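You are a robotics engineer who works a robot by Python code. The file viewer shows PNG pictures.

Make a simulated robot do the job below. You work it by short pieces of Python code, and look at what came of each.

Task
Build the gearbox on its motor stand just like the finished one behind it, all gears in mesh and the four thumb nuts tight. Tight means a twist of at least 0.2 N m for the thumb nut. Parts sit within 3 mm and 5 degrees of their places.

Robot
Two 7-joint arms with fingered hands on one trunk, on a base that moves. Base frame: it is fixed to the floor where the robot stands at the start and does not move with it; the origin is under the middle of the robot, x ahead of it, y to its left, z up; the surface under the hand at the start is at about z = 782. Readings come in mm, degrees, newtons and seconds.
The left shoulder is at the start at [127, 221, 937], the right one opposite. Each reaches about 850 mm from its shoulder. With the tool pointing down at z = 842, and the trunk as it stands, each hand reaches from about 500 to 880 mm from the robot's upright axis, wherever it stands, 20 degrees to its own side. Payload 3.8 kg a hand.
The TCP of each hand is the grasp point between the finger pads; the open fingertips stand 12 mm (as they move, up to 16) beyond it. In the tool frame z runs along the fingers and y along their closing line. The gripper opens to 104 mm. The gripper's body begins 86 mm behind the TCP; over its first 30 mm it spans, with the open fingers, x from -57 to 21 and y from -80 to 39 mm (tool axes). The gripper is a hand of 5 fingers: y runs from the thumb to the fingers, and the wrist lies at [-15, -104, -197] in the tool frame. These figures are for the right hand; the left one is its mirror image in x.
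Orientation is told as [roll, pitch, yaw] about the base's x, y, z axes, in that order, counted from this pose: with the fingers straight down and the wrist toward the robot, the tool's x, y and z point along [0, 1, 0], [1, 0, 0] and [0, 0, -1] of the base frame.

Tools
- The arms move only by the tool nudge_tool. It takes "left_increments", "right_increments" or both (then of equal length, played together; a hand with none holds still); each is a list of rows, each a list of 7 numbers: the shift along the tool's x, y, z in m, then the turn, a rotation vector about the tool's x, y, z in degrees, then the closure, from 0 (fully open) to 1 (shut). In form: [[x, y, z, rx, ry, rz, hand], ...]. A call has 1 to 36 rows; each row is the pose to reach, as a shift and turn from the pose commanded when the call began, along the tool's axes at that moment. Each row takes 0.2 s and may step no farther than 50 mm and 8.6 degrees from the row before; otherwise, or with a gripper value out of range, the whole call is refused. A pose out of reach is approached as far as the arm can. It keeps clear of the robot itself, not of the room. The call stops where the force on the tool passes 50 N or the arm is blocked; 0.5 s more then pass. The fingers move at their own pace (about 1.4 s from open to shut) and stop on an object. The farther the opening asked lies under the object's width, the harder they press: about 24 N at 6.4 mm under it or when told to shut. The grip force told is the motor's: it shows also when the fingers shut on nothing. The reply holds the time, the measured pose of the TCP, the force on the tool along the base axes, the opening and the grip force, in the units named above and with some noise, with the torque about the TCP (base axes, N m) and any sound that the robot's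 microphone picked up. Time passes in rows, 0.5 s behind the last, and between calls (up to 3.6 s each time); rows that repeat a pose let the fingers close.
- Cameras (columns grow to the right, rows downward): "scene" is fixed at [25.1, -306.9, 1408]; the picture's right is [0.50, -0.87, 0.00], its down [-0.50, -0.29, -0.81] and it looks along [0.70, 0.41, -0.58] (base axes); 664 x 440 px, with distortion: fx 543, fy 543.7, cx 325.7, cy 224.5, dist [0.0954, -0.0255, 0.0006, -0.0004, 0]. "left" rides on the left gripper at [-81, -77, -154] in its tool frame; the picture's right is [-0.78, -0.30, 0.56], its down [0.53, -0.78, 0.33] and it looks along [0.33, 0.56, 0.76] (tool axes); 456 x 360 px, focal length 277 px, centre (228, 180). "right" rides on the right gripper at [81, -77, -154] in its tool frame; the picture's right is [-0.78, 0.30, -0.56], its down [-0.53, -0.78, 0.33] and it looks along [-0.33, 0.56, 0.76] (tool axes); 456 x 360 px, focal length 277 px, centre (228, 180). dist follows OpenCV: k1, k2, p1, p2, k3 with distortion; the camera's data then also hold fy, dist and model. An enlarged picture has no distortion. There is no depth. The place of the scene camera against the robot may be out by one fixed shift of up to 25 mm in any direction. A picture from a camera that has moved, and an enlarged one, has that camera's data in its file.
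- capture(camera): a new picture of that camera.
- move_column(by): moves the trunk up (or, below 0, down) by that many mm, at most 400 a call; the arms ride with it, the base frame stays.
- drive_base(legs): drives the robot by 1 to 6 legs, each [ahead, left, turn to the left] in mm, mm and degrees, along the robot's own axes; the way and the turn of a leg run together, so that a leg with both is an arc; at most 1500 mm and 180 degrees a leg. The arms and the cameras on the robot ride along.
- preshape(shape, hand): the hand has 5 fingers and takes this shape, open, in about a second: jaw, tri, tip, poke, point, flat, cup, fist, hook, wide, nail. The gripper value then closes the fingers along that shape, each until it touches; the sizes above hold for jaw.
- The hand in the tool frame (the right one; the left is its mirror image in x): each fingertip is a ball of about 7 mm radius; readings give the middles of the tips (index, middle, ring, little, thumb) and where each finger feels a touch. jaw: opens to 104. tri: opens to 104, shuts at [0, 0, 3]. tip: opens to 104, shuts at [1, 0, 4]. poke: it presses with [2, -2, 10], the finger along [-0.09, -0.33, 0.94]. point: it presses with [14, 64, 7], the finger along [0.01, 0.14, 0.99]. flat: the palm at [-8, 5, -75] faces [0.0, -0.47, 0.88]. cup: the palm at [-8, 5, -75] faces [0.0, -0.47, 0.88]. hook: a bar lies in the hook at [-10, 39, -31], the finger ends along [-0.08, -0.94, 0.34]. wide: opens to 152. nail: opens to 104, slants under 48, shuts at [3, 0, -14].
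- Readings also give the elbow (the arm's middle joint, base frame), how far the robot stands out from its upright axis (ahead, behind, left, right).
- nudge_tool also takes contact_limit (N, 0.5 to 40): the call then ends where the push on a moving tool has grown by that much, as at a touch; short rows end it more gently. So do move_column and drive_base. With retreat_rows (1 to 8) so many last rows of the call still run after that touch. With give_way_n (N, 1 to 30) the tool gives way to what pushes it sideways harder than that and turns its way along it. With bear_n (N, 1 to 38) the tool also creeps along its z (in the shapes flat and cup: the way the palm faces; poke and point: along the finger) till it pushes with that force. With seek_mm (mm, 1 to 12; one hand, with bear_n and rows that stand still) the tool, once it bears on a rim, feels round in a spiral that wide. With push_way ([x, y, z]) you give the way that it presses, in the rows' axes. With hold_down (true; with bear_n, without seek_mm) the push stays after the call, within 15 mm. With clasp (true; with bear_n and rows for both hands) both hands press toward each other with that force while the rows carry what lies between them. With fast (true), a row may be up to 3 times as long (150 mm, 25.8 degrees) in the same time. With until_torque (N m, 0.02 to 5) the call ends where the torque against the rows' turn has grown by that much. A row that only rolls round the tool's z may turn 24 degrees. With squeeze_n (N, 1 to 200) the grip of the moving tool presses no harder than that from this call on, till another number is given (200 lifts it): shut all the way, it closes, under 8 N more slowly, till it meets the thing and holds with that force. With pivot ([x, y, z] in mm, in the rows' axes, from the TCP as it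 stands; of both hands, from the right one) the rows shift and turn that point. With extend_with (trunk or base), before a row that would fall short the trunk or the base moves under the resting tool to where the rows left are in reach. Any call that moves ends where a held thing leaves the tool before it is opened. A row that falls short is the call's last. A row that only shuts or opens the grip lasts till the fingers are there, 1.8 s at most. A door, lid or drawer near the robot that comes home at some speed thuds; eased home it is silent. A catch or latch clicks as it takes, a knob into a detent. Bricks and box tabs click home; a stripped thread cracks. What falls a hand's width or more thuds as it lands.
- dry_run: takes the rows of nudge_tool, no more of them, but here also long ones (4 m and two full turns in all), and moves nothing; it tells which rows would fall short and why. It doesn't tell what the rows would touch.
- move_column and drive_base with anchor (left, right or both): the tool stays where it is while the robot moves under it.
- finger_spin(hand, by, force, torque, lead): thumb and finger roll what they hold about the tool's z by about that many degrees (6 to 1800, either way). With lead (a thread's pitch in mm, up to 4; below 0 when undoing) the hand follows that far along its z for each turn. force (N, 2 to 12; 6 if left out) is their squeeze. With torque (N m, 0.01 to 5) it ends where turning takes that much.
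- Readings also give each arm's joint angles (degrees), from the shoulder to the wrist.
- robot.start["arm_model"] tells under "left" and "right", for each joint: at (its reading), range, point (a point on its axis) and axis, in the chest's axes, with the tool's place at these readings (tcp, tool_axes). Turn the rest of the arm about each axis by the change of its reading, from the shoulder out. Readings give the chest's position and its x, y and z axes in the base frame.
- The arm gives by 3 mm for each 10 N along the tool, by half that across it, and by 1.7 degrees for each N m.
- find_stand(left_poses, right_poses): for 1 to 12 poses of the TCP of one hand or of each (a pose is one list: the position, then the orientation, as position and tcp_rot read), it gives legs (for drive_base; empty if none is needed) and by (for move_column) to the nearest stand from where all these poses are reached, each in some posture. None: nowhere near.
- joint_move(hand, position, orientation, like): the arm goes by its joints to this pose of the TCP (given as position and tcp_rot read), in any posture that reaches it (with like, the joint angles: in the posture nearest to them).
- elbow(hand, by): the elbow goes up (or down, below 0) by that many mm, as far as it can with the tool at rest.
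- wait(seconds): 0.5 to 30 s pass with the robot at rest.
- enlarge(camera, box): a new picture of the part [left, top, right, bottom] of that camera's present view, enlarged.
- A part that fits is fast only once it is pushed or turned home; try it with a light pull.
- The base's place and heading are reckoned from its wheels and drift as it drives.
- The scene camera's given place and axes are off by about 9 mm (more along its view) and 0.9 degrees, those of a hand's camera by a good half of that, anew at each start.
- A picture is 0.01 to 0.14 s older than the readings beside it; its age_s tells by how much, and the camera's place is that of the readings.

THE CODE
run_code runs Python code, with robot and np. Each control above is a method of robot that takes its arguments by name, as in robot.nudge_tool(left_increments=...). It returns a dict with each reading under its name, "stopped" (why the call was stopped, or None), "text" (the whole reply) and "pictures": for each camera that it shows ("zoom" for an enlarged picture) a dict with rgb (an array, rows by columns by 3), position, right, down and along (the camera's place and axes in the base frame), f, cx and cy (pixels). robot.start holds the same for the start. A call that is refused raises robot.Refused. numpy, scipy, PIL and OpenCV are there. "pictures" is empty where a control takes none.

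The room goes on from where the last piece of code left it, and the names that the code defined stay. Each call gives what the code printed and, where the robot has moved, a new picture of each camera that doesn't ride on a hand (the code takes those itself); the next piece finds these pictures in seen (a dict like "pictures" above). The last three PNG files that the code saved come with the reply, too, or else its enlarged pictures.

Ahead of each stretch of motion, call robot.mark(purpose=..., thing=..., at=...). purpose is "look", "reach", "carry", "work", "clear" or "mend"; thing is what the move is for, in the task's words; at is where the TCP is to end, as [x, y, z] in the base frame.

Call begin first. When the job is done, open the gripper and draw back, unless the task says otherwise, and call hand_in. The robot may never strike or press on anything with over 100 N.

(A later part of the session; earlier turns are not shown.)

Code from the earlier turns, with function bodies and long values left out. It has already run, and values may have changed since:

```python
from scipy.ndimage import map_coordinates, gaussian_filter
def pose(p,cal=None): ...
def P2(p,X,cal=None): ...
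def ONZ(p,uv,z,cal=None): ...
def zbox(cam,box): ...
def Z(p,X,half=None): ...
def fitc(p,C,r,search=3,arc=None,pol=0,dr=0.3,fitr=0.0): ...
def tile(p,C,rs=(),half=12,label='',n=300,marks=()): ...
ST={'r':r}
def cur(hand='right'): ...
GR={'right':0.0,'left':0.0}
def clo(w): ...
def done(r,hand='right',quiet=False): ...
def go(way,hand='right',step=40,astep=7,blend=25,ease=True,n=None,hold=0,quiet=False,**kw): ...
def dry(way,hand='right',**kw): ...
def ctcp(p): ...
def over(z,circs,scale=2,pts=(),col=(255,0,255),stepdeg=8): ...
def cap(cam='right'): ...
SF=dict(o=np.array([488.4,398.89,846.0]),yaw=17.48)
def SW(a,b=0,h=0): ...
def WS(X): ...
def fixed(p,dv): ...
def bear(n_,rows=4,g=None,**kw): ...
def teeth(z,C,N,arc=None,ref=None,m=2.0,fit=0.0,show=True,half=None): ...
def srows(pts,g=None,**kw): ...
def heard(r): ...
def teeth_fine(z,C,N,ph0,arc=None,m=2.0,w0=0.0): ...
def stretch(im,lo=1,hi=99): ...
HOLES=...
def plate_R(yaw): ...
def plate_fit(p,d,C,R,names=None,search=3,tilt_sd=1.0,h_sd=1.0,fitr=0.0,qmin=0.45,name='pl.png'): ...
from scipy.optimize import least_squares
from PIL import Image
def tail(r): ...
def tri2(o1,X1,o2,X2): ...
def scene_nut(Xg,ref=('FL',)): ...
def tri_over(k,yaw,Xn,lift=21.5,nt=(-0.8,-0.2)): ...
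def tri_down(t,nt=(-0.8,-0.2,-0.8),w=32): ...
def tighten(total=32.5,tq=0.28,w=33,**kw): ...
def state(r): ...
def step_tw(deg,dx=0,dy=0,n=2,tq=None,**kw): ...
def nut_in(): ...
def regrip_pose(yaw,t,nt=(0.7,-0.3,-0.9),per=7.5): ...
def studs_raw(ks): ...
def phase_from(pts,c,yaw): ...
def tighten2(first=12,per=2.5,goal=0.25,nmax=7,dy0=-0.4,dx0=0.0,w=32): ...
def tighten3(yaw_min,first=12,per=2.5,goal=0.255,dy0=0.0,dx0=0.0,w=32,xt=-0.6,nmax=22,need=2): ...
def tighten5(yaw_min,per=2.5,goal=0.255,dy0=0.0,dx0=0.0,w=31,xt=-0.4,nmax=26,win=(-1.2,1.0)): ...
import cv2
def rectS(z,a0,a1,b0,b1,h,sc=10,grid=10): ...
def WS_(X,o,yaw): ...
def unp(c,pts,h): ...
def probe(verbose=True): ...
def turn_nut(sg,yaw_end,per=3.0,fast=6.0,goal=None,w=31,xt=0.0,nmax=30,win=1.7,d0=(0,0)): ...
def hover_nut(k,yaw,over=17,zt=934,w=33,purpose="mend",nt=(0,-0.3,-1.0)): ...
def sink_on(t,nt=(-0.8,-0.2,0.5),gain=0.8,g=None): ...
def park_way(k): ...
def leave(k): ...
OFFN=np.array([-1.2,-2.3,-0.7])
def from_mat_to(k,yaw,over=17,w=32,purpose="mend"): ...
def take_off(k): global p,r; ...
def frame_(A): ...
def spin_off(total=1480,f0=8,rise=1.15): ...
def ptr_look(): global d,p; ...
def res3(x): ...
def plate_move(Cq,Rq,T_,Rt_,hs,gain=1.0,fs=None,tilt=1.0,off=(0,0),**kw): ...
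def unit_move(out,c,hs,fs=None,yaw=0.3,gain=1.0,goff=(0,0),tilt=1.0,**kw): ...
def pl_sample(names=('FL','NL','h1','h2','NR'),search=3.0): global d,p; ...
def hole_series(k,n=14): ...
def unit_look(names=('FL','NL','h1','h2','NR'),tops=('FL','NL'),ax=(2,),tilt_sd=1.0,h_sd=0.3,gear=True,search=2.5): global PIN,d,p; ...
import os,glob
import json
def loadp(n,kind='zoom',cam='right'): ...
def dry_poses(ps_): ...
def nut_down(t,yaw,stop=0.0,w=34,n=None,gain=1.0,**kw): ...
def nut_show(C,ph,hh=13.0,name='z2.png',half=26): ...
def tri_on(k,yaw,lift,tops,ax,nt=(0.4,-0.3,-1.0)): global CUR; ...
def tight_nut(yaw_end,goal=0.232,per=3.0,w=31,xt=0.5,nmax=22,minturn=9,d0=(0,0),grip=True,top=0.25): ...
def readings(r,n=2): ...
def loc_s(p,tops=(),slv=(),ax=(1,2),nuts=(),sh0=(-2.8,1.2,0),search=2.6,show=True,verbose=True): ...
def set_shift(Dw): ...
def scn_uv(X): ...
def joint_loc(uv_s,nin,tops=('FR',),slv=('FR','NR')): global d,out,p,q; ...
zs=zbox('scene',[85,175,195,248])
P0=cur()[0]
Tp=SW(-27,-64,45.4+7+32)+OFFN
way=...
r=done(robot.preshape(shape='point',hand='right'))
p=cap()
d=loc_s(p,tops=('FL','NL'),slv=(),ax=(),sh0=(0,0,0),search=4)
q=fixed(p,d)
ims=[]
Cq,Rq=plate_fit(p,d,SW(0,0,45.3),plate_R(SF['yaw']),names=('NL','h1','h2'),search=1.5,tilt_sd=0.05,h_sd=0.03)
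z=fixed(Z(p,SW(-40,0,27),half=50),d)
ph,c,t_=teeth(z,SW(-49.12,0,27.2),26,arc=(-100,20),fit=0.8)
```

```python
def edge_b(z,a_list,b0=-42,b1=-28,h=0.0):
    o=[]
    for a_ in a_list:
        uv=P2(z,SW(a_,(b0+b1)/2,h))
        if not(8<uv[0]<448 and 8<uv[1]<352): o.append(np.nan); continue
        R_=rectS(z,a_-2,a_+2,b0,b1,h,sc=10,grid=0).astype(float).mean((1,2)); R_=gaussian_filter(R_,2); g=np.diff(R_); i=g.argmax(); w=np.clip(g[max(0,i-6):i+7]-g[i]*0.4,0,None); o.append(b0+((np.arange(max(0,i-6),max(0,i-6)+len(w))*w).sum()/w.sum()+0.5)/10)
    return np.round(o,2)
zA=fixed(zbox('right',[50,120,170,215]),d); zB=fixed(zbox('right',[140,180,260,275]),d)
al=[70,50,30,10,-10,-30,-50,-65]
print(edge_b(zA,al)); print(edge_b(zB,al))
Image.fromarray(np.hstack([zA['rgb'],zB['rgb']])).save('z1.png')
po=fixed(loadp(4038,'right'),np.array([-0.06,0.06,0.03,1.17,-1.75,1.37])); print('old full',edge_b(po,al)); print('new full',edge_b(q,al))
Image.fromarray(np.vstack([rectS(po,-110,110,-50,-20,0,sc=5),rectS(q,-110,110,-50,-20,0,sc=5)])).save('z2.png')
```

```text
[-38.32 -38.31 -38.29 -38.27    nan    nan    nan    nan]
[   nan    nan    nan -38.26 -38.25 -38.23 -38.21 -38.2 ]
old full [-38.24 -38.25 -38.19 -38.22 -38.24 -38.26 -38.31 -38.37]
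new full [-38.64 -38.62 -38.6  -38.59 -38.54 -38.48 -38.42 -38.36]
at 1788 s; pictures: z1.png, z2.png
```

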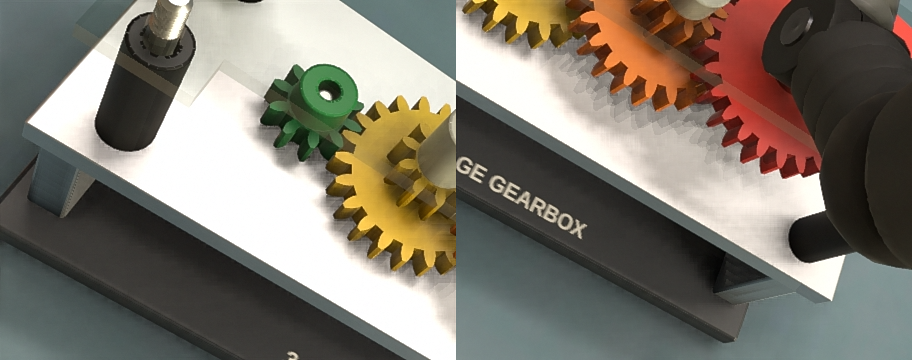

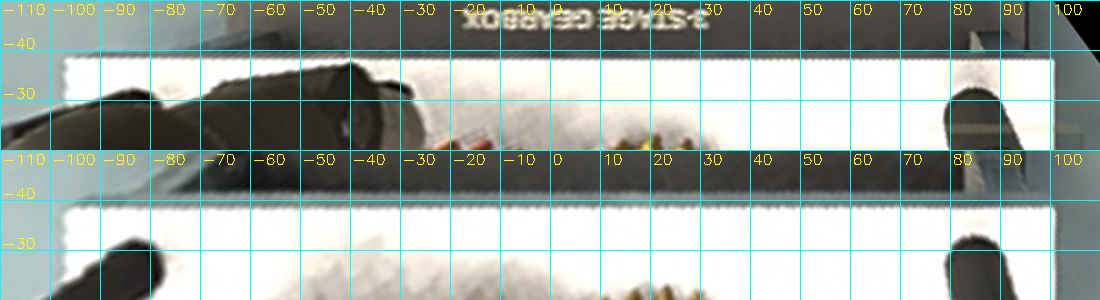

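```python
fs=sorted(glob.glob('pics/*zoom.png'),key=lambda s:int(os.path.basename(s).split('_')[0]))
sc=[]
for f in fs[-700:]:
    n=int(os.path.basename(f).split('_')[0]); j=json.load(open(f[:-4]+'.json')) if os.path.exists(f[:-4]+'.json') else None
    if j and j['position'][2]>1300: sc.append((n,round(j['cx']),round(j['cy']),round(j['f'])))
print(sc)
A=np.array(Image.open('pics/%d_zoom.png'%sc[-3][0])); B_=np.array(Image.open('pics/%d_zoom.png'%sc[-1][0]))
cr=lambda I: cv2.resize(I[130:300,190:480],None,fx=4,fy=4,interpolation=cv2.INTER_CUBIC)
Image.fromarray(np.vstack([cr(A),cr(B_)])).save('z1.png')
```

```text
[(3962, 812, 277, 1602), (4081, 1625, 359, 3310), (4099, 1445, 299, 3299), (4106, 1445, 299, 3299), (4113, 1445, 299, 3299), (4116, 3497, 410, 8674), (4122, 1445, 299, 3299), (4130, 1445, 299, 3299), (4574, 1445, 299, 3299), (4584, 1445, 299, 3299), (4606, 1445, 299, 3299)]
at 1788 s; pictures: z1.png
```

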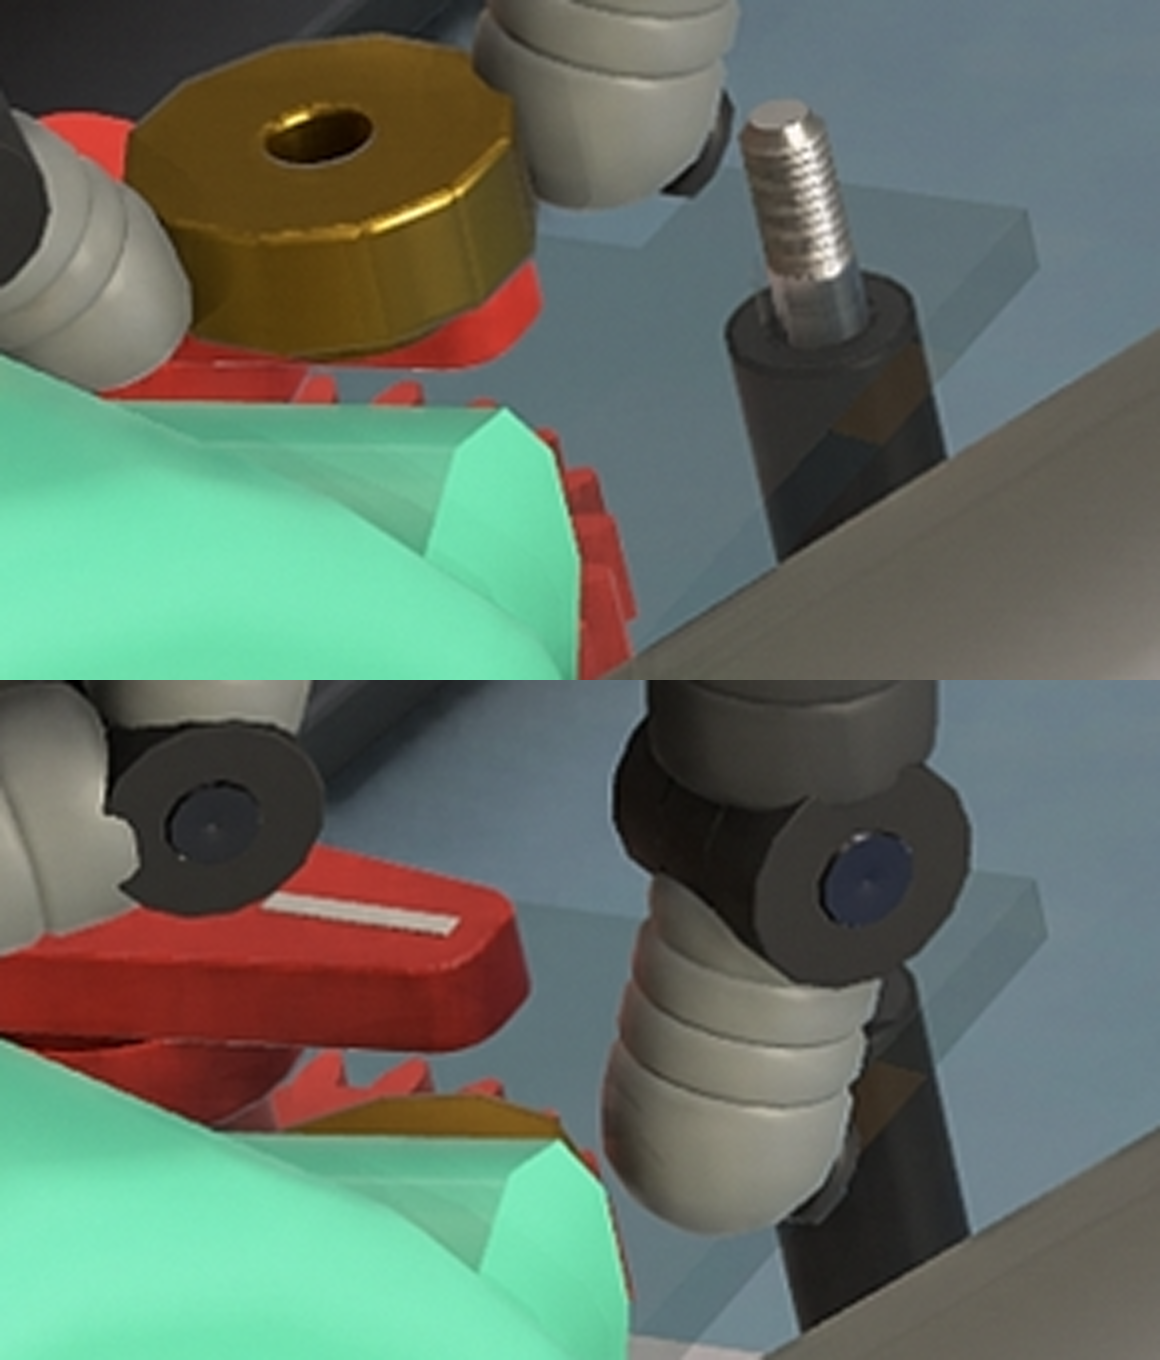

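```python
def prof_b(z,a_,b0,b1,h=45.3,wd=3):
    R_=rectS(z,a_-wd,a_+wd,b0,b1,h,sc=10,grid=0).astype(float).mean((1,2)); return gaussian_filter(R_,1.5)
zC=fixed(zbox('right',[95,65,215,160]),d); zD=fixed(zbox('right',[140,100,260,195]),d); zE=fixed(zbox('right',[55,80,175,175]),d)
Image.fromarray(np.vstack([stretch(rectS(zC,0,105,15,45,45.3,sc=11,grid=0)),stretch(rectS(zD,-50,55,15,45,45.3,sc=11,grid=0))])).save('z1.png')
Image.fromarray(stretch(rectS(zE,70,110,-45,45,45.3,sc=10,grid=0))).save('z2.png')
for z_,al in ((zC,[60,50,40,30,20]),(zD,[30,20,10,0,-10,-20])):
    o=[]
    for a_ in al:
        g=np.diff(prof_b(z_,a_,21,29)); i=abs(g).argmax(); o.append((a_,round(21+(i+0.5)/10,2),round(g[i],2)))
    print(o)
```

```text
[(60, np.float64(25.25), np.float64(3.31)), (50, np.float64(25.35), np.float64(3.63)), (40, np.float64(25.35), np.float64(3.97)), (30, np.float64(25.45), np.float64(3.98)), (20, np.float64(25.45), np.float64(4.14))]
[(30, np.float64(25.35), np.float64(4.72)), (20, np.float64(25.45), np.float64(4.75)), (10, np.float64(25.45), np.float64(4.7)), (0, np.float64(25.55), np.float64(4.78)), (-10, np.float64(25.55), np.float64(4.72)), (-20, np.float64(25.65), np.float64(4.78))]
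at 1790 s; pictures: z1.png, z2.png
```

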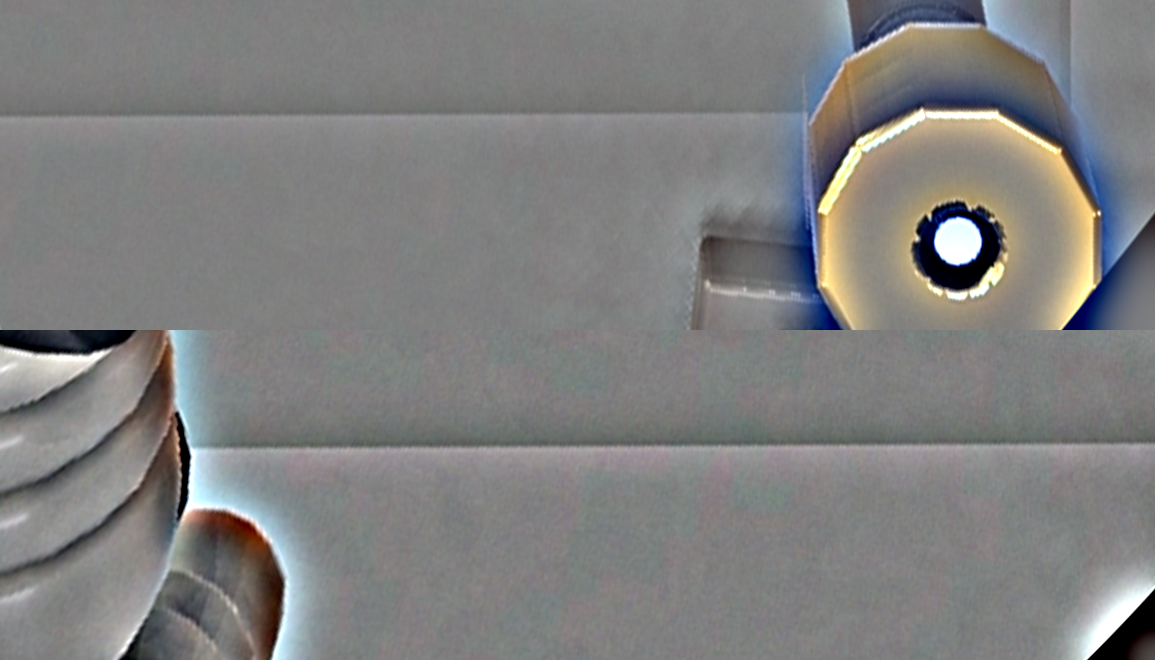

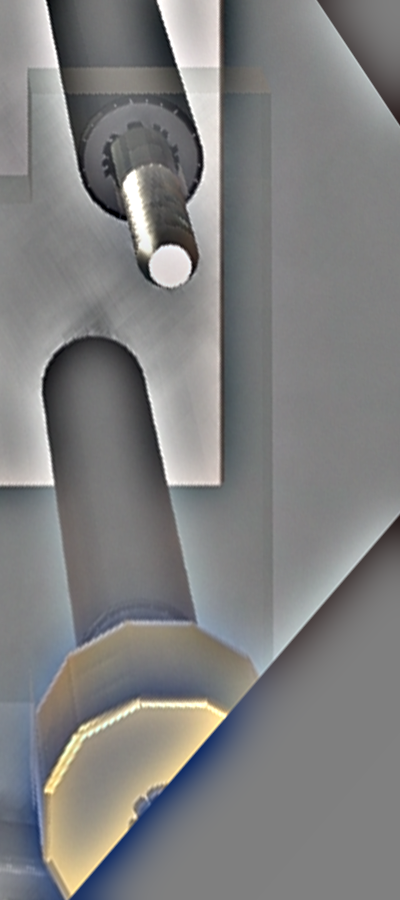

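```python
def tip_pos(show=True,tops=('FL','NL')):
    global p,d,q
    p=cap(); d=loc_s(p,tops=tops,slv=(),ax=(),sh0=(0,0,0),search=4,show=False); q=fixed(p,d); T,Rt=ctcp(q)
    tb=np.array(ST['r']['right_fingertips'][0]); X=T+Rt@tb; print('ball',WS(X),tb)
    if show:
        z=fixed(Z(p,X-[0,0,5],half=22),d); im=over(z,[(SW(20.88,0,45.4),2.0),(SW(-13.12,0,45.4),2.0)],stepdeg=20)
        uv=P2(z,X)*2; cv2.circle(im,(int(round(uv[0])),int(round(uv[1]))),int(7*z['f']/np.linalg.norm(X-pose(z)[1])*2),(0,255,0),1); Image.fromarray(im).save('z1.png'); print('px',uv)
    return WS(X)
B=tip_pos(show=False); e=np.array([-13.12,0.2])-B[:2]; dz=58-B[2]
robot.mark(purpose='mend',thing='axle of the orange gear',at=(cur()[0]+[0,0,dz-6]).tolist())
r=srows([(e[0]*f,e[1]*f,dz*g_) for f,g_ in ((0.4,0.15),(0.8,0.42),(1,0.7),(1,0.9),(1,1))]); heard(r)
B=tip_pos()
```

```text
locate [-0.03  0.01  0.06 -0.01 -0.77  0.04] {'topFL': 0.03, 'topNL': 0.03}
ball [-12.18   0.64  90.43] [13.8 63.3  0.3]
t 1794.4 P [432.7, 355.8, 903.1] rot [-0.4, -0.3, 16.0] F [0.1, -0.2, 0.5] M [-0.01, 0.03, 0.02] w 0.0 g 0.2 stop None ["right joints allow a turn about the tool's z of: [90.0, -250.0]"] {"right joints allow a turn about the tool's z of": [90.0, -250.0]}
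[]
locate [ 0.    0.02  0.02  0.51 -0.88  0.31] {'topFL': 0.01, 'topNL': 0.01}
ball [-12.32  -1.85  56.1 ] [14.3 61.5  0.9]
px [528.53 323.64]
at 1795 s; pictures: scene, z1.png
```

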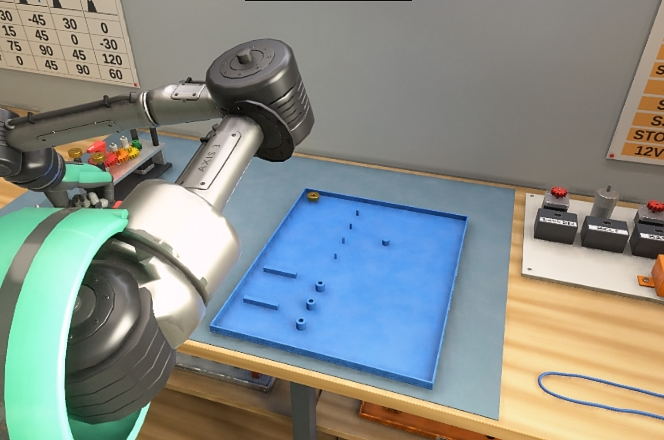

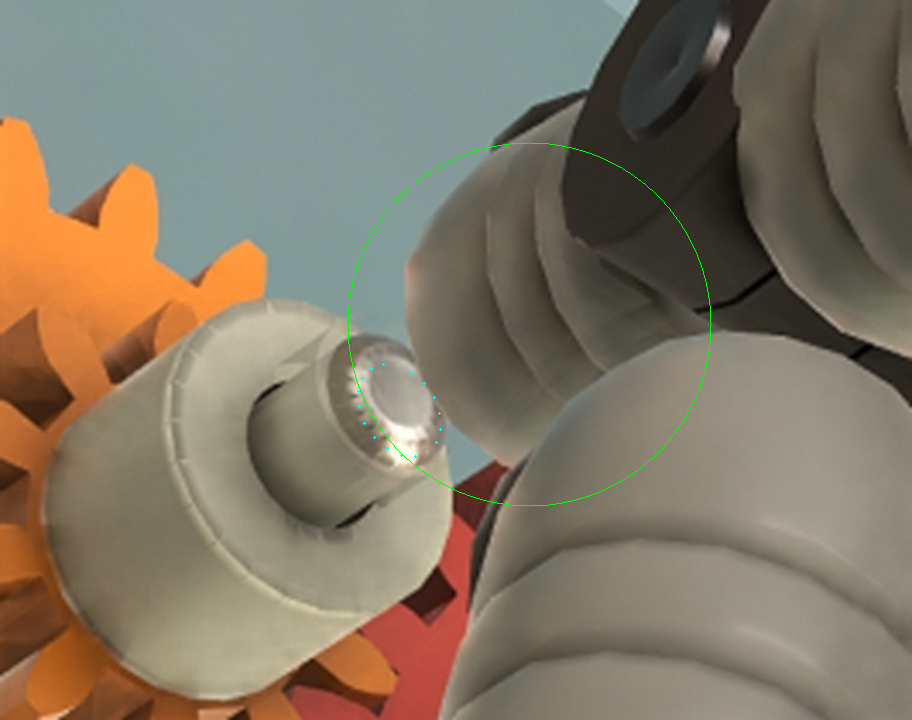

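```python
def press(e,gap,lim=4.0,over_=3.0,back=(2.5,6.0)):
    zs=[-gap*0.35,-gap*0.7]+list(-gap*0.7-0.45*np.arange(1,int((gap*0.3+over_)/0.45)+1))
    pts=[(e[0]*(0.7 if i==0 else 1),e[1]*(0.7 if i==0 else 1),z_) for i,z_ in enumerate(zs)]
    pts+=[(e[0],e[1],zs[-1]+b_) for b_ in back]
    r=srows(pts,contact_limit=lim,**({'retreat_rows':len(back)} if back else {})); heard(r); print(r['stopped']); return r
r=press((0.7,0.0),4.4)
B=tip_pos()
```

```text
t 1800.1 P [433.7, 357.8, 901.5] rot [-0.4, -0.3, 16.0] F [-0.1, 0.4, 0.4] M [0.02, 0.04, 0.01] w 0.0 g 0.1 stop None ["right joints allow a turn about the tool's z of: [90.0, -250.0]"] {"right joints allow a turn about the tool's z of": [90.0, -250.0]}
[]
None
locate [ 0.02  0.02  0.03  0.64 -1.27 -0.08] {'topFL': 0.01, 'topNL': 0.01}
ball [-10.39  -1.84  55.84] [14.3 61.5  0.9]
px [502.56 342.8 ]
at 1801 s; pictures: scene, z1.png
```

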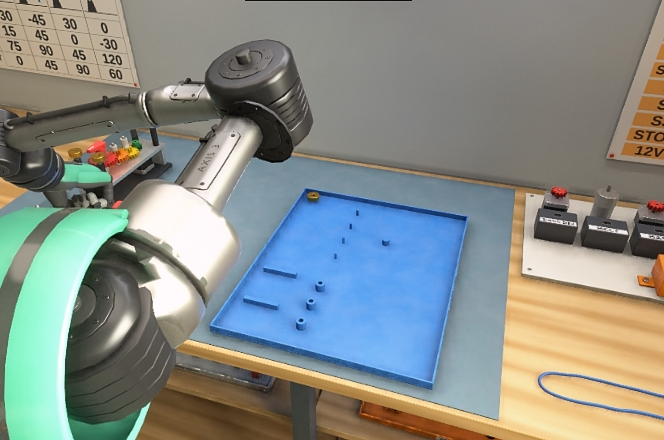

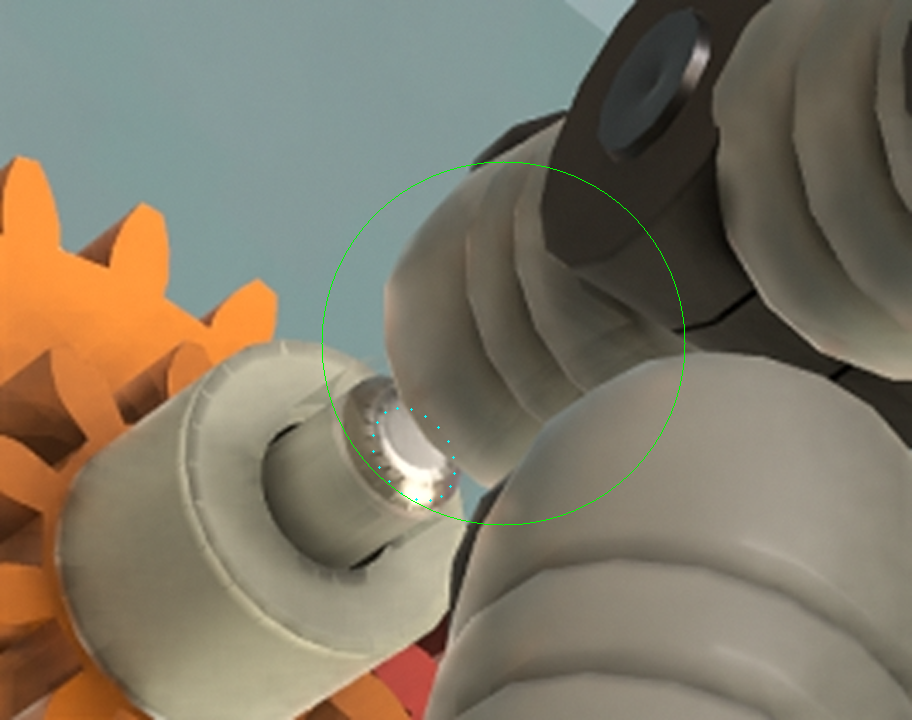

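```python
r=press((-1.0,0.0),5.5,lim=3.5,over_=5.0,back=()); state(r)
B=tip_pos()
```

```text
t 1806.2 P [432.5, 357.6, 895.8] rot [-0.2, -0.5, 16.0] F [-0.6, 0.1, 1.5] M [0.08, -0.1, 0.03] w 0.0 g 0.0 stop stopped in row 14 (right hand): the force on the tool changed by as much as was asked; the commanded pose now lies on the row's line, as far along as the tool got ["right joints allow a turn about the tool's z of: [90.0, -250.0]", "stopped in row 14 (right hand): the force on the tool changed by as much as was asked; the commanded pose now lies on the row's line, as far along as the tool got"] {'right_touch': [[14.5, 62.6, 6.8], None, None, None, None], "right joints allow a turn about the tool's z of": [90.0, -250.0]}
['stopped in row 14 (right hand): the force on the tool changed by as much as was asked; the']
stopped in row 14 (right hand): the force on the tool changed by as much as was asked; the commanded pose now lies on the row's line, as far along as the tool got
   yaw 16.0 Mz 0.03 F_tool [ 0.26 -0.54 -1.51] g 0.0 tips [[14.2, 62.3, 0.9], [-10.0, -8.0, -57.8], [18.1, 30.9, -26.5]] touch [[14.5, 62.6, 6.8], None, None, None, None]
locate [-0.05 -0.01  0.04 -0.7  -0.58  0.16] {'topFL': 0.03, 'topNL': 0.03}
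ball [-11.88  -2.05  49.48] [14.2 62.3  0.9]
px [554.7 310.2]
at 1807 s; pictures: scene, z1.png
```

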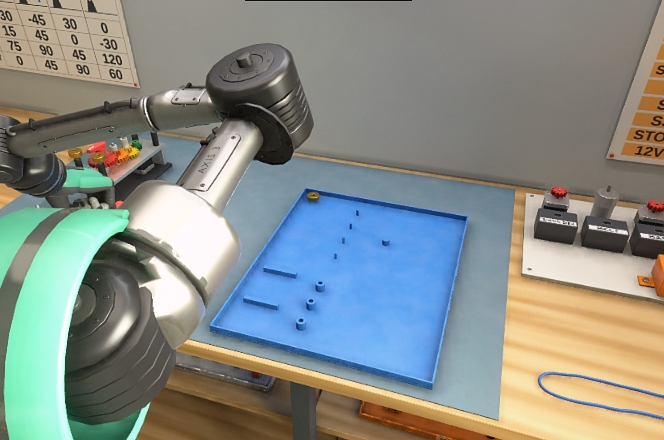

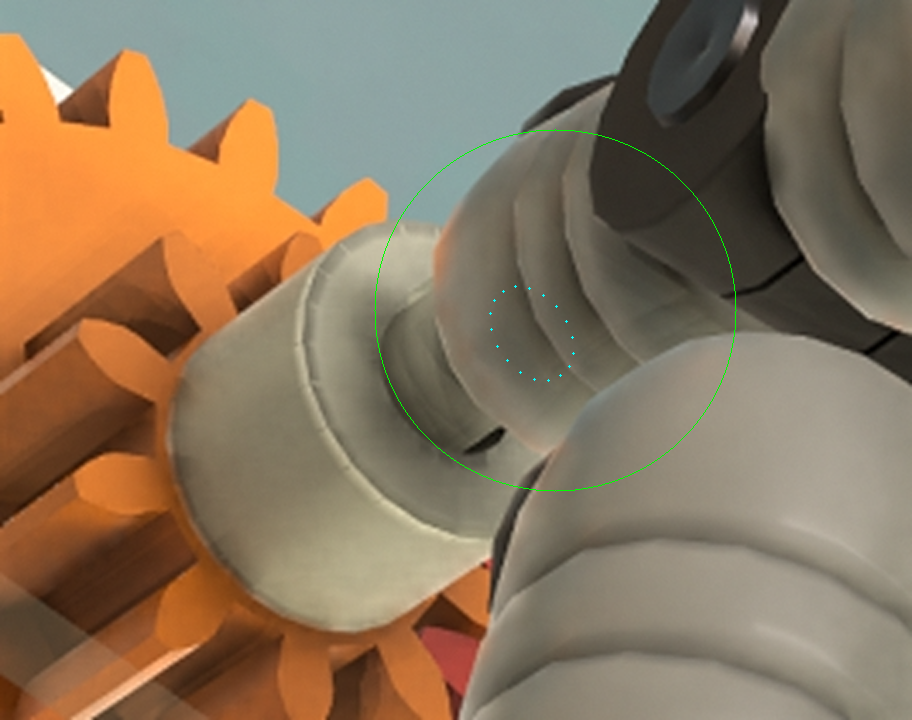

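```python
r=bear(7,rows=5); heard(r); state(r)
B=tip_pos()
```

```text
t 1810.1 P [433.1, 358.0, 894.5] rot [-0.1, -1.0, 16.0] F [0.2, 0.1, 5.7] M [0.16, -0.35, 0.01] w 0.0 g 0.1 stop None ["right joints allow a turn about the tool's z of: [90.0, -250.0]"] {'right_mean force': [-0.71, -0.47, 4.41], 'right_touch': [[13.7, 62.8, 6.4], None, None, None, None], "right joints allow a turn about the tool's z of": [90.0, -250.0]}
['right_mean force: [-0.71, -0.47, 4.41]']
   yaw 16.0 Mz 0.01 F_tool [ 0.03  0.32 -5.7 ] g 0.1 tips [[14.2, 62.3, 0.9], [-10.0, -8.0, -57.8], [18.1, 30.9, -26.5]] touch [[13.7, 62.8, 6.4], None, None, None, None]
locate [ 0.06  0.02 -0.02  1.13 -0.91  0.35] {'topFL': 0.02, 'topNL': 0.03}
ball [-11.76  -1.44  48.67] [14.2 62.3  0.9]
px [487.56 327.01]
at 1811 s; pictures: scene, z1.png
```

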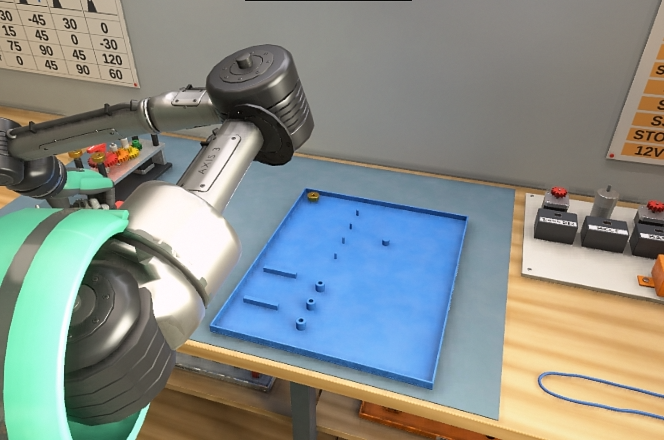

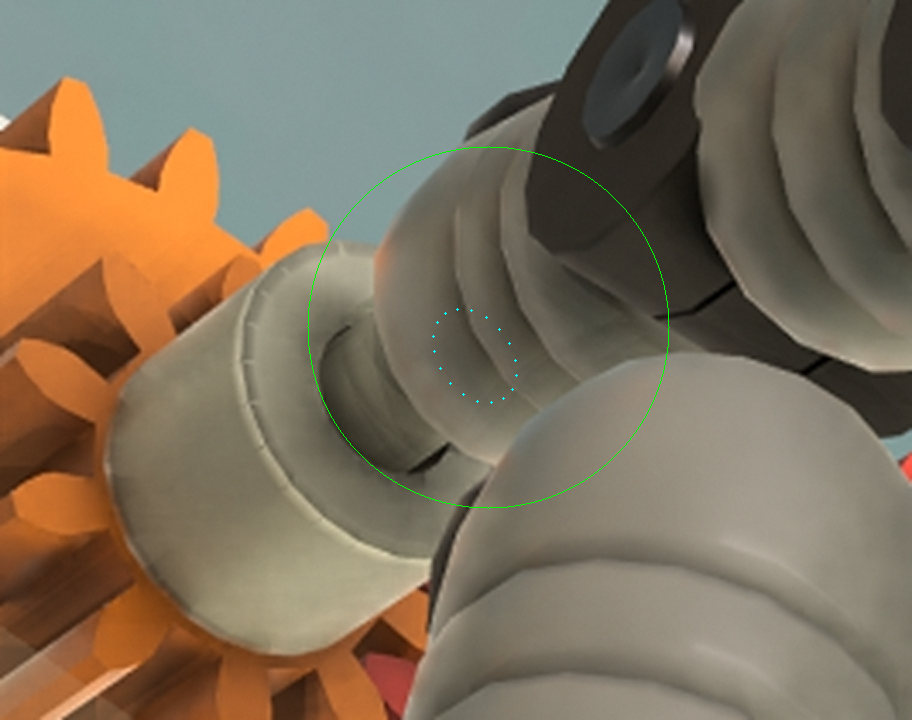

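```python
zz=fixed(loadp(int(os.path.basename(sorted(glob.glob('pics/*zoom.png'),key=lambda s:int(os.path.basename(s).split('_')[0]))[-1]).split('_')[0])),d)
pts=np.array([(375,262),(376,300),(380,335),(402,395),(445,440),(488,464),(405,205),(440,162)],float)
for rad in (None,181,170):
    f=least_squares(lambda x:np.linalg.norm(pts-x[:2],axis=1)-(x[2] if rad is None else rad),[556,300,181.]); c_=f.x[:2]
    X=ONZ(zz,c_/2,SW(0,0,51.0)[2]); print(rad,f.x.round(1),np.abs(f.fun).max().round(1),'ball at',WS(X))
print(P2(zz,SW(-13.12,0,51))*2,P2(zz,SW(-13.12,0,45.4))*2)
```

```text
None [550.8 299.5 176. ] 3.8 ball at [-12.79  -0.51  51.  ]
181 [556.7 298.5 181. ] 4.3 ball at [-13.01  -0.28  51.  ]
170 [543.7 300.8 181. ] 3.2 ball at [-12.53  -0.79  51.  ]
[560.83 295.03] [474.86 355.99]
at 1811 s; pictures: none, as the robot has not moved
```

```python
r=bear(15,rows=7); heard(r); state(r)
B=tip_pos()
```

```text
t 1814.4 P [432.9, 357.4, 891.7] rot [0.3, -2.1, 16.1] F [-2.8, -2.0, 15.3] M [0.45, -0.8, -0.06] w 96.0 g 0.1 stop None ["right joints allow a turn about the tool's z of: [90.0, -250.0]"] {'right_mean force': [-2.46, -1.04, 11.93], 'right_touch': [[13.1, 63.7, 4.7], None, None, None, None], "right joints allow a turn about the tool's z of": [90.0, -250.0]}
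['right_mean force: [-2.46, -1.04, 11.93]']
   yaw 16.1 Mz -0.06 F_tool [ -1.06  -2.68 -15.41] g 0.1 tips [[12.6, 62.5, 0.1], [-10.0, -8.0, -57.8], [18.1, 30.9, -26.5]] touch [[13.1, 63.7, 4.7], None, None, None, None]
locate [ 0.    0.   -0.02  0.54 -0.19  0.84] {'topFL': 0.02, 'topNL': 0.02}
ball [-13.08  -0.65  48.75] [12.6 62.5  0.1]
px [520.77 309.53]
at 1815 s; pictures: scene, z1.png
```

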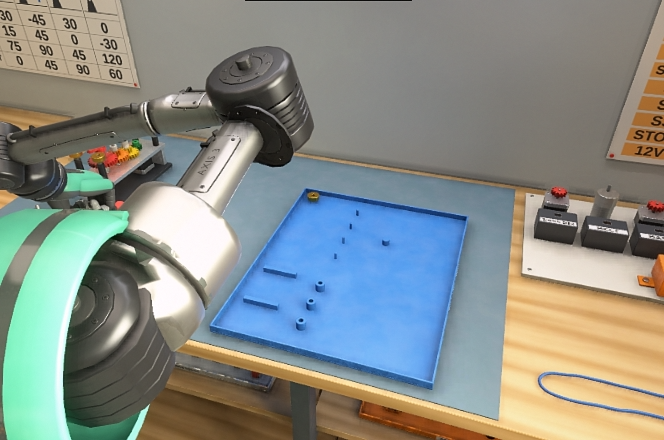

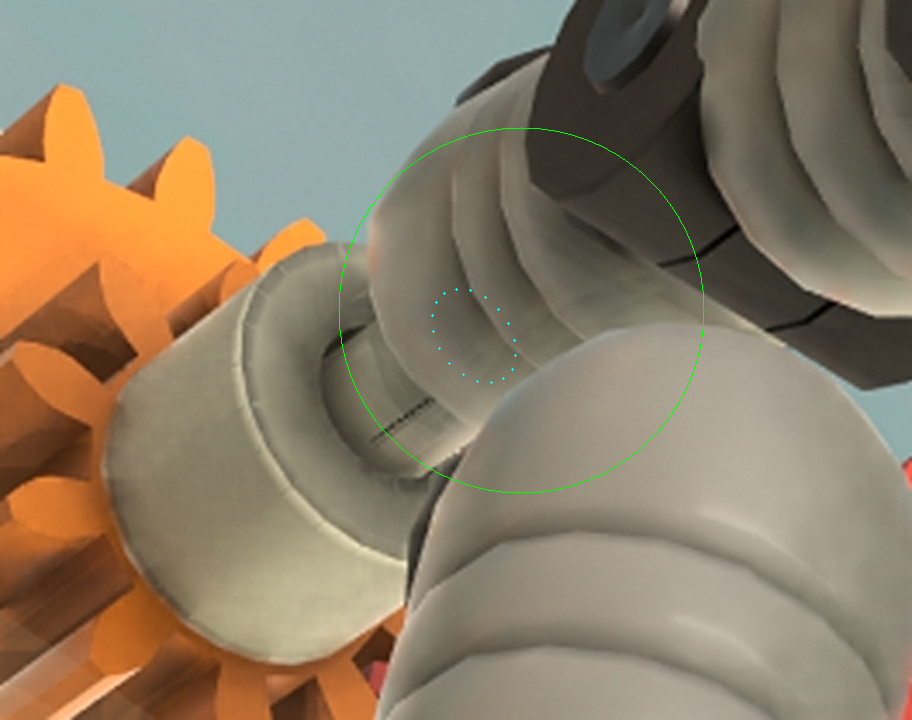

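```python
r=srows([(0,-0.3,1.5),(0,-0.6,3.5),(0,-0.8,6),(0,-0.8,10),(0,-0.8,15),(0,-0.8,19)]); heard(r)
def axles_now(name='z2.png',tops=('FL','NL')):
    global p,d,q
    p=cap(); d=loc_s(p,tops=tops,slv=(),ax=(),sh0=(0,0,0),search=4,show=False); q=fixed(p,d); print('TCP',WS(ctcp(q)[0]))
    ims=[]
    for nm,a_ in (('ax1',20.88),('ax2',-13.12)):
        X=SW(a_,0,45.4); z=fixed(Z(p,X),d); C,rr,s_=fitc(z,X,1.85,search=2,pol=-1); print(nm,WS(C)-[a_,0,45.4],s_)
        ims.append(np.ascontiguousarray(stretch(tile(z,X,half=9,n=440))))
    Image.fromarray(np.hstack(ims)).save(name)
    zC=fixed(Z(p,SW(30,25,45.3),half=50),d); o=[]
    for a_ in (60,45,30,15,0):
        g=np.diff(prof_b(zC,a_,21,29)); i=abs(g).argmax(); o.append((a_,round(21+(i+0.5)/10,2)))
    print('plate far edge',o)
    zA=fixed(Z(p,SW(30,-38,0),half=55),d); print('stand edge',edge_b(zA,[70,50,30,10,-10]))
axles_now()
```

```text
t 1818.8 P [434.8, 356.5, 903.1] rot [-0.1, -0.2, 15.9] F [-0.6, -0.7, 0.1] M [0.01, -0.03, 0.01] w 0.0 g 0.0 stop None ["right joints allow a turn about the tool's z of: [90.0, -250.0]"] {"right joints allow a turn about the tool's z of": [90.0, -250.0]}
[]
locate [-0.    0.01  0.02  0.4  -0.69  0.3 ] {'topFL': 0.01, 'topNL': 0.01}
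TCP [-27.22 -62.91  58.29]
ax1 [ 0.39 -0.39 -0.  ] 14.246464
ax2 [ 0.47 -0.36 -0.  ] 11.378364
plate far edge [(60, np.float64(25.55)), (45, np.float64(25.55)), (30, np.float64(25.55)), (15, np.float64(25.55)), (0, np.float64(25.55))]
stand edge [-38.63 -38.63 -38.62 -38.62 -38.62]
at 1820 s; pictures: scene, z2.png
```

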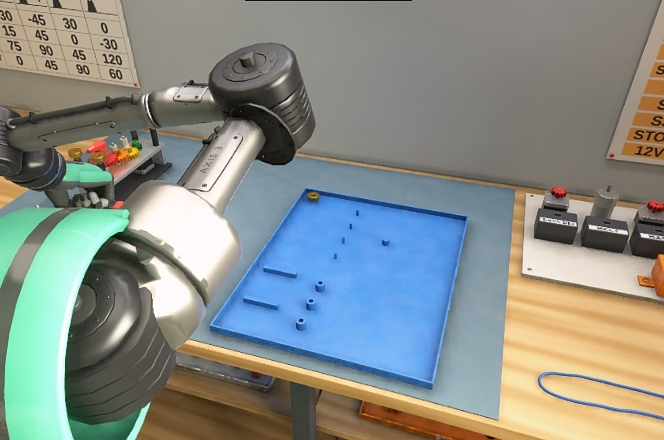

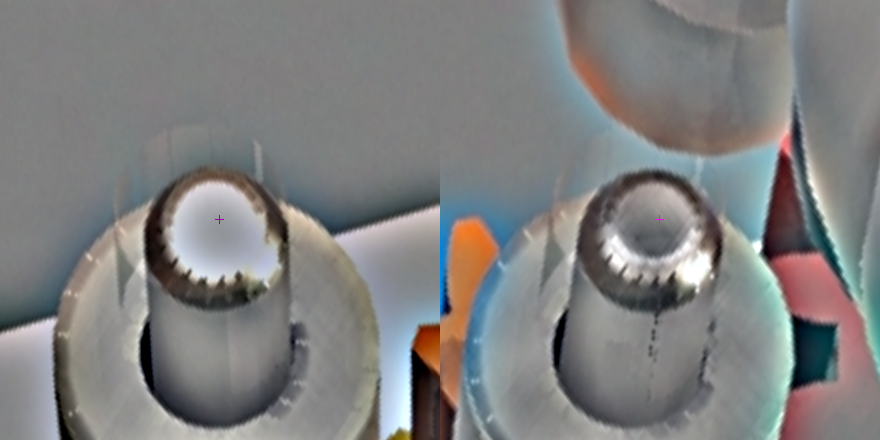

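```python
TB=np.array([13.1,63.3,-1.4])
def ball_now(tops=('FL','NL'),show=True):
    global p,d,q
    p=cap(); d=loc_s(p,tops=tops,slv=(),ax=(),sh0=(0,0,0),search=4,show=False); q=fixed(p,d); T,Rt=ctcp(q); X=T+Rt@TB; print('ball',WS(X))
    if show:
        z=fixed(Z(p,X-[0,0,5],half=22),d); im=over(z,[(SW(20.88,0,45.4),2.0),(SW(-13.12,0,45.4),2.0)],stepdeg=20)
        uv=P2(z,X)*2; cv2.circle(im,(int(round(uv[0])),int(round(uv[1]))),int(6.9*z['f']/np.linalg.norm(X-pose(z)[1])*2),(0,255,0),1); Image.fromarray(im).save('z1.png')
    return WS(X)
B=ball_now(show=False); e=np.array([20.88,0.0])-B[:2]
robot.mark(purpose='mend',thing='axle of the yellow gear',at=(cur()[0]+SW(e[0],e[1],-8)-SW(0,0,0)).tolist())
dz=56.5-B[2]
r=srows([(e[0]*0.15,0,2),(e[0]*0.5,e[1]*0.5,3),(e[0]*0.85,e[1],2),(e[0],e[1],0),(e[0],e[1],dz)]); heard(r)
B=ball_now()
```

```text
locate [-0.    0.02  0.02  0.45 -0.62  0.2 ] {'topFL': 0.01, 'topNL': 0.01}
ball [-13.71   0.18  59.22]
t 1824.4 P [423.6, 391.5, 900.4] rot [-0.2, -0.1, 15.9] F [0.1, 0.2, 0.2] M [0.02, 0.04, 0.01] w 0.0 g 0.0 stop None ["right joints allow a turn about the tool's z of: [90.0, -240.0]"] {"right joints allow a turn about the tool's z of": [90.0, -240.0]}
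[]
locate [ 0.05  0.02 -0.02  0.76 -0.02 -0.5 ] {'topFL': 0.02, 'topNL': 0.02}
ball [22.21  0.1  57.54]
at 1825 s; pictures: scene, z1.png
```

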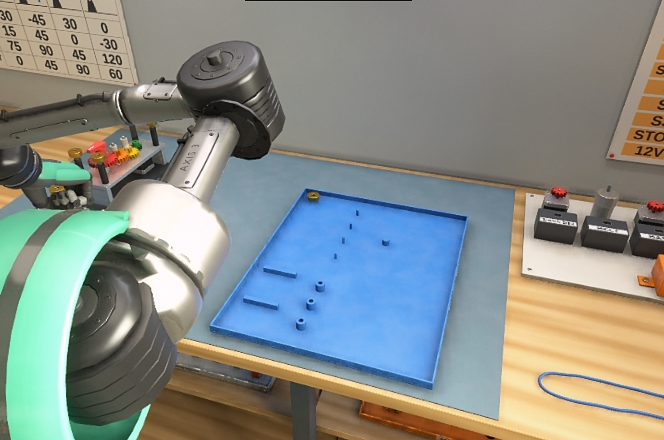

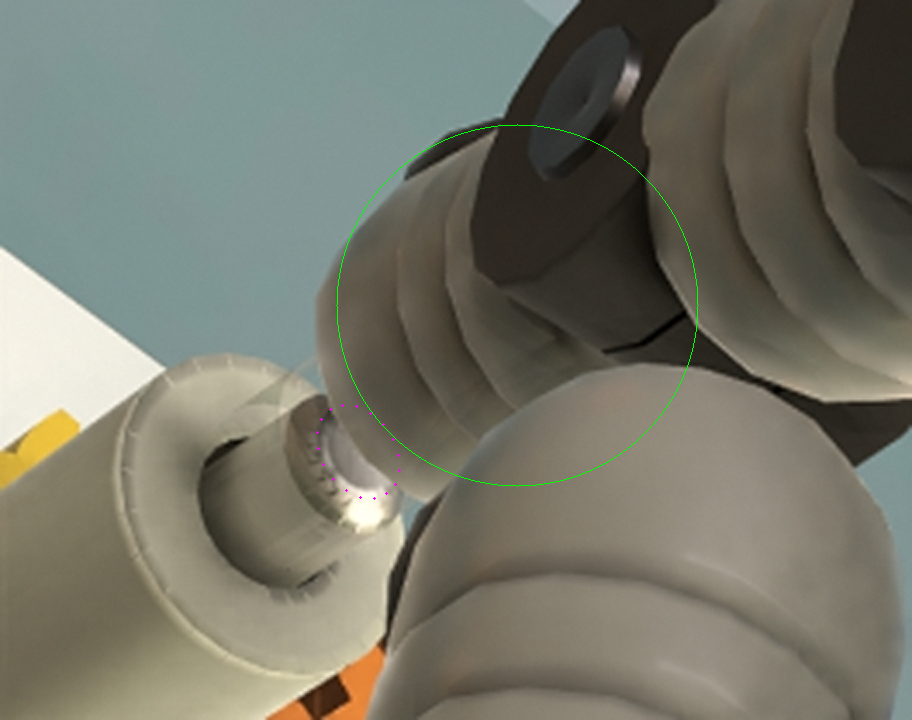

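```python
print(ST['r']['right_fingertips'][0])
r=press((-1.7,1.8),5.0,lim=3.0,over_=4.0,back=()); state(r)
B=ball_now()
```

```text
[13.5, 62.8, -0.7]
t 1830.5 P [426.9, 389.9, 894.6] rot [-0.3, -0.4, 16.1] F [0.7, -1.1, 2.2] M [0.09, -0.1, 0.0] w 0.0 g 0.1 stop stopped in row 14 (right hand): the force on the tool changed by as much as was asked; the commanded pose now lies on the row's line, as far along as the tool got ["right joints allow a turn about the tool's z of: [90.0, -240.0]", "stopped in row 14 (right hand): the force on the tool changed by as much as was asked; the commanded pose now lies on the row's line, as far along as the tool got"] {'right_touch': [[13.6, 63.4, 5.3], None, None, None, None], "right joints allow a turn about the tool's z of": [90.0, -240.0]}
['stopped in row 14 (right hand): the force on the tool changed by as much as was asked; the']
stopped in row 14 (right hand): the force on the tool changed by as much as was asked; the commanded pose now lies on the row's line, as far along as the tool got
   yaw 16.1 Mz 0.00 F_tool [-1.26  0.38 -2.19] g 0.1 tips [[14.0, 62.9, 0.6], [-10.0, -8.0, -57.8], [18.1, 30.9, -26.5]] touch [[13.6, 63.4, 5.3], None, None, None, None]
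locate [ 0.    0.04  0.03  0.57  0.03 -0.47] {'topFL': 0.02, 'topNL': 0.02}
ball [19.82  1.73 51.22]
at 1831 s; pictures: scene, z1.png
```

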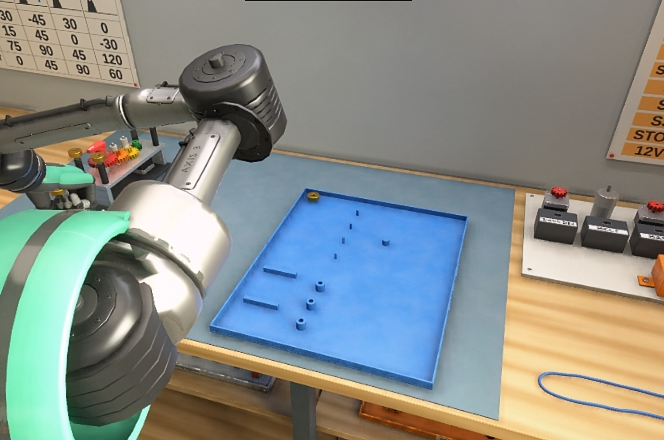

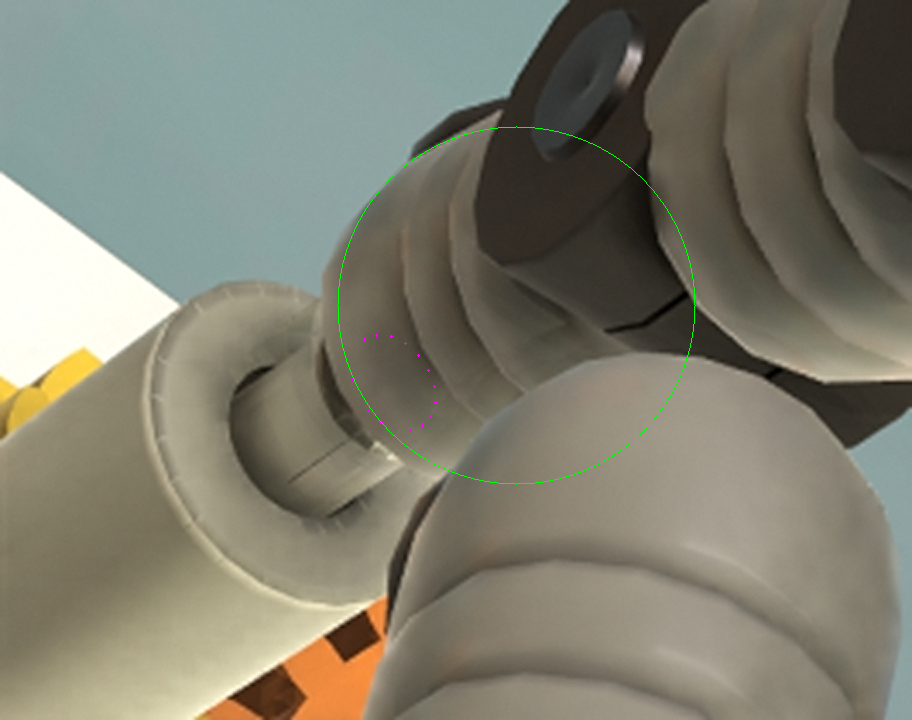

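```python
r=bear(8,rows=6); heard(r); state(r)
B=ball_now()
```

```text
t 1835.0 P [426.1, 388.8, 893.7] rot [0.1, -1.1, 16.1] F [-1.7, -0.5, 7.9] M [0.25, -0.44, 0.04] w 0.0 g 0.0 stop None ["right joints allow a turn about the tool's z of: [90.0, -240.0]", 'heard: pop'] {'right_mean force': [-1.26, -0.54, 5.65], 'right_touch': [[14.0, 62.5, 5.4], None, None, None, None], "right joints allow a turn about the tool's z of": [90.0, -240.0]}
['right_mean force: [-1.26, -0.54, 5.65]', 'heard: pop']
   yaw 16.1 Mz 0.04 F_tool [ 0.   -1.62 -7.93] g 0.0 tips [[14.0, 62.9, 0.6], [-10.0, -8.0, -57.8], [18.1, 30.9, -26.5]] touch [[14.0, 62.5, 5.4], None, None, None, None]
locate [ 0.02  0.07  0.04  1.84 -0.65 -0.31] {'topFL': 0.02, 'topNL': 0.01}
ball [20.3   0.28 51.63]
at 1836 s; pictures: scene, z1.png
```

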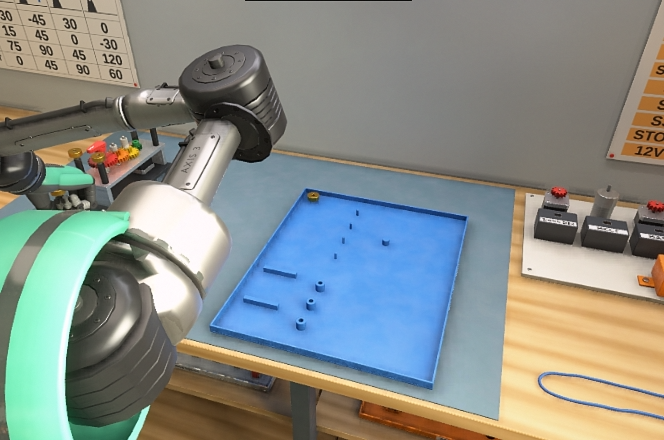

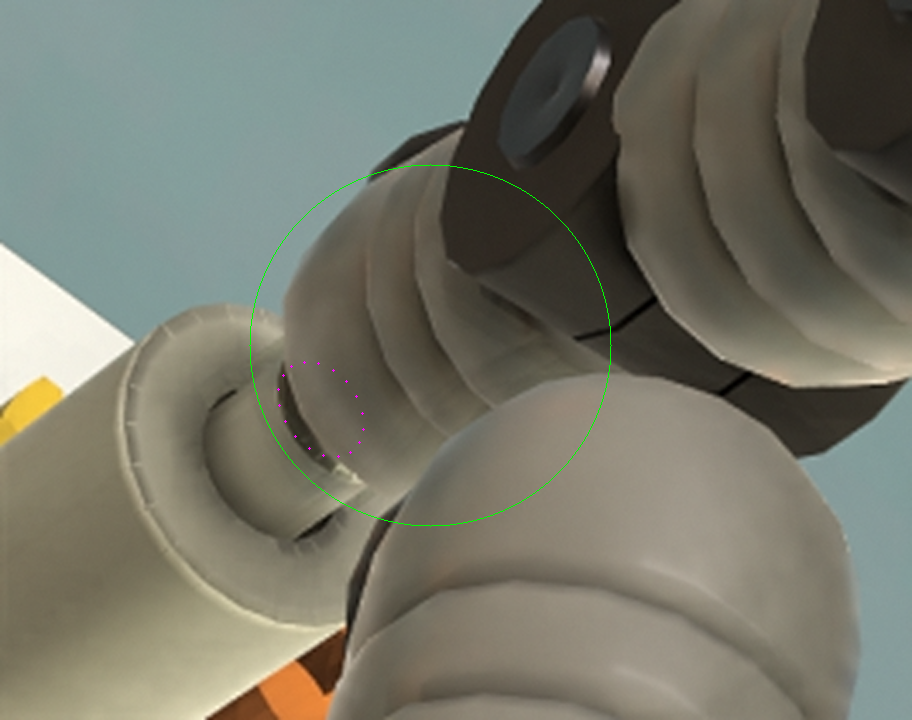

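```python
r=srows([(0,-0.3,0.2),(0,-0.6,0.4),(0,-0.8,0.6),(0,-0.8,0.6),(0,-0.8,0.6)]); heard(r); state(r)
B=ball_now()
```

```text
t 1839.0 P [426.1, 389.2, 893.3] rot [-0.1, -0.9, 16.1] F [-0.1, 0.8, 6.2] M [0.18, -0.3, 0.02] w 0.0 g 0.1 stop None ["right joints allow a turn about the tool's z of: [90.0, -240.0]"] {'right_mean force': [-0.81, -0.04, 5.49], 'right_touch': [[13.8, 63.3, 5.6], None, None, None, None], "right joints allow a turn about the tool's z of": [90.0, -240.0]}
['right_mean force: [-0.81, -0.04, 5.49]']
   yaw 16.1 Mz 0.02 F_tool [ 0.79  0.22 -6.2 ] g 0.1 tips [[14.0, 62.9, 0.6], [-10.0, -8.0, -57.8], [18.1, 30.9, -26.5]] touch [[13.8, 63.3, 5.6], None, None, None, None]
locate [-0.02  0.05  0.06  0.63  0.07 -0.27] {'topFL': 0.03, 'topNL': 0.03}
ball [20.53  0.81 51.49]
at 1840 s; pictures: scene, z1.png
```

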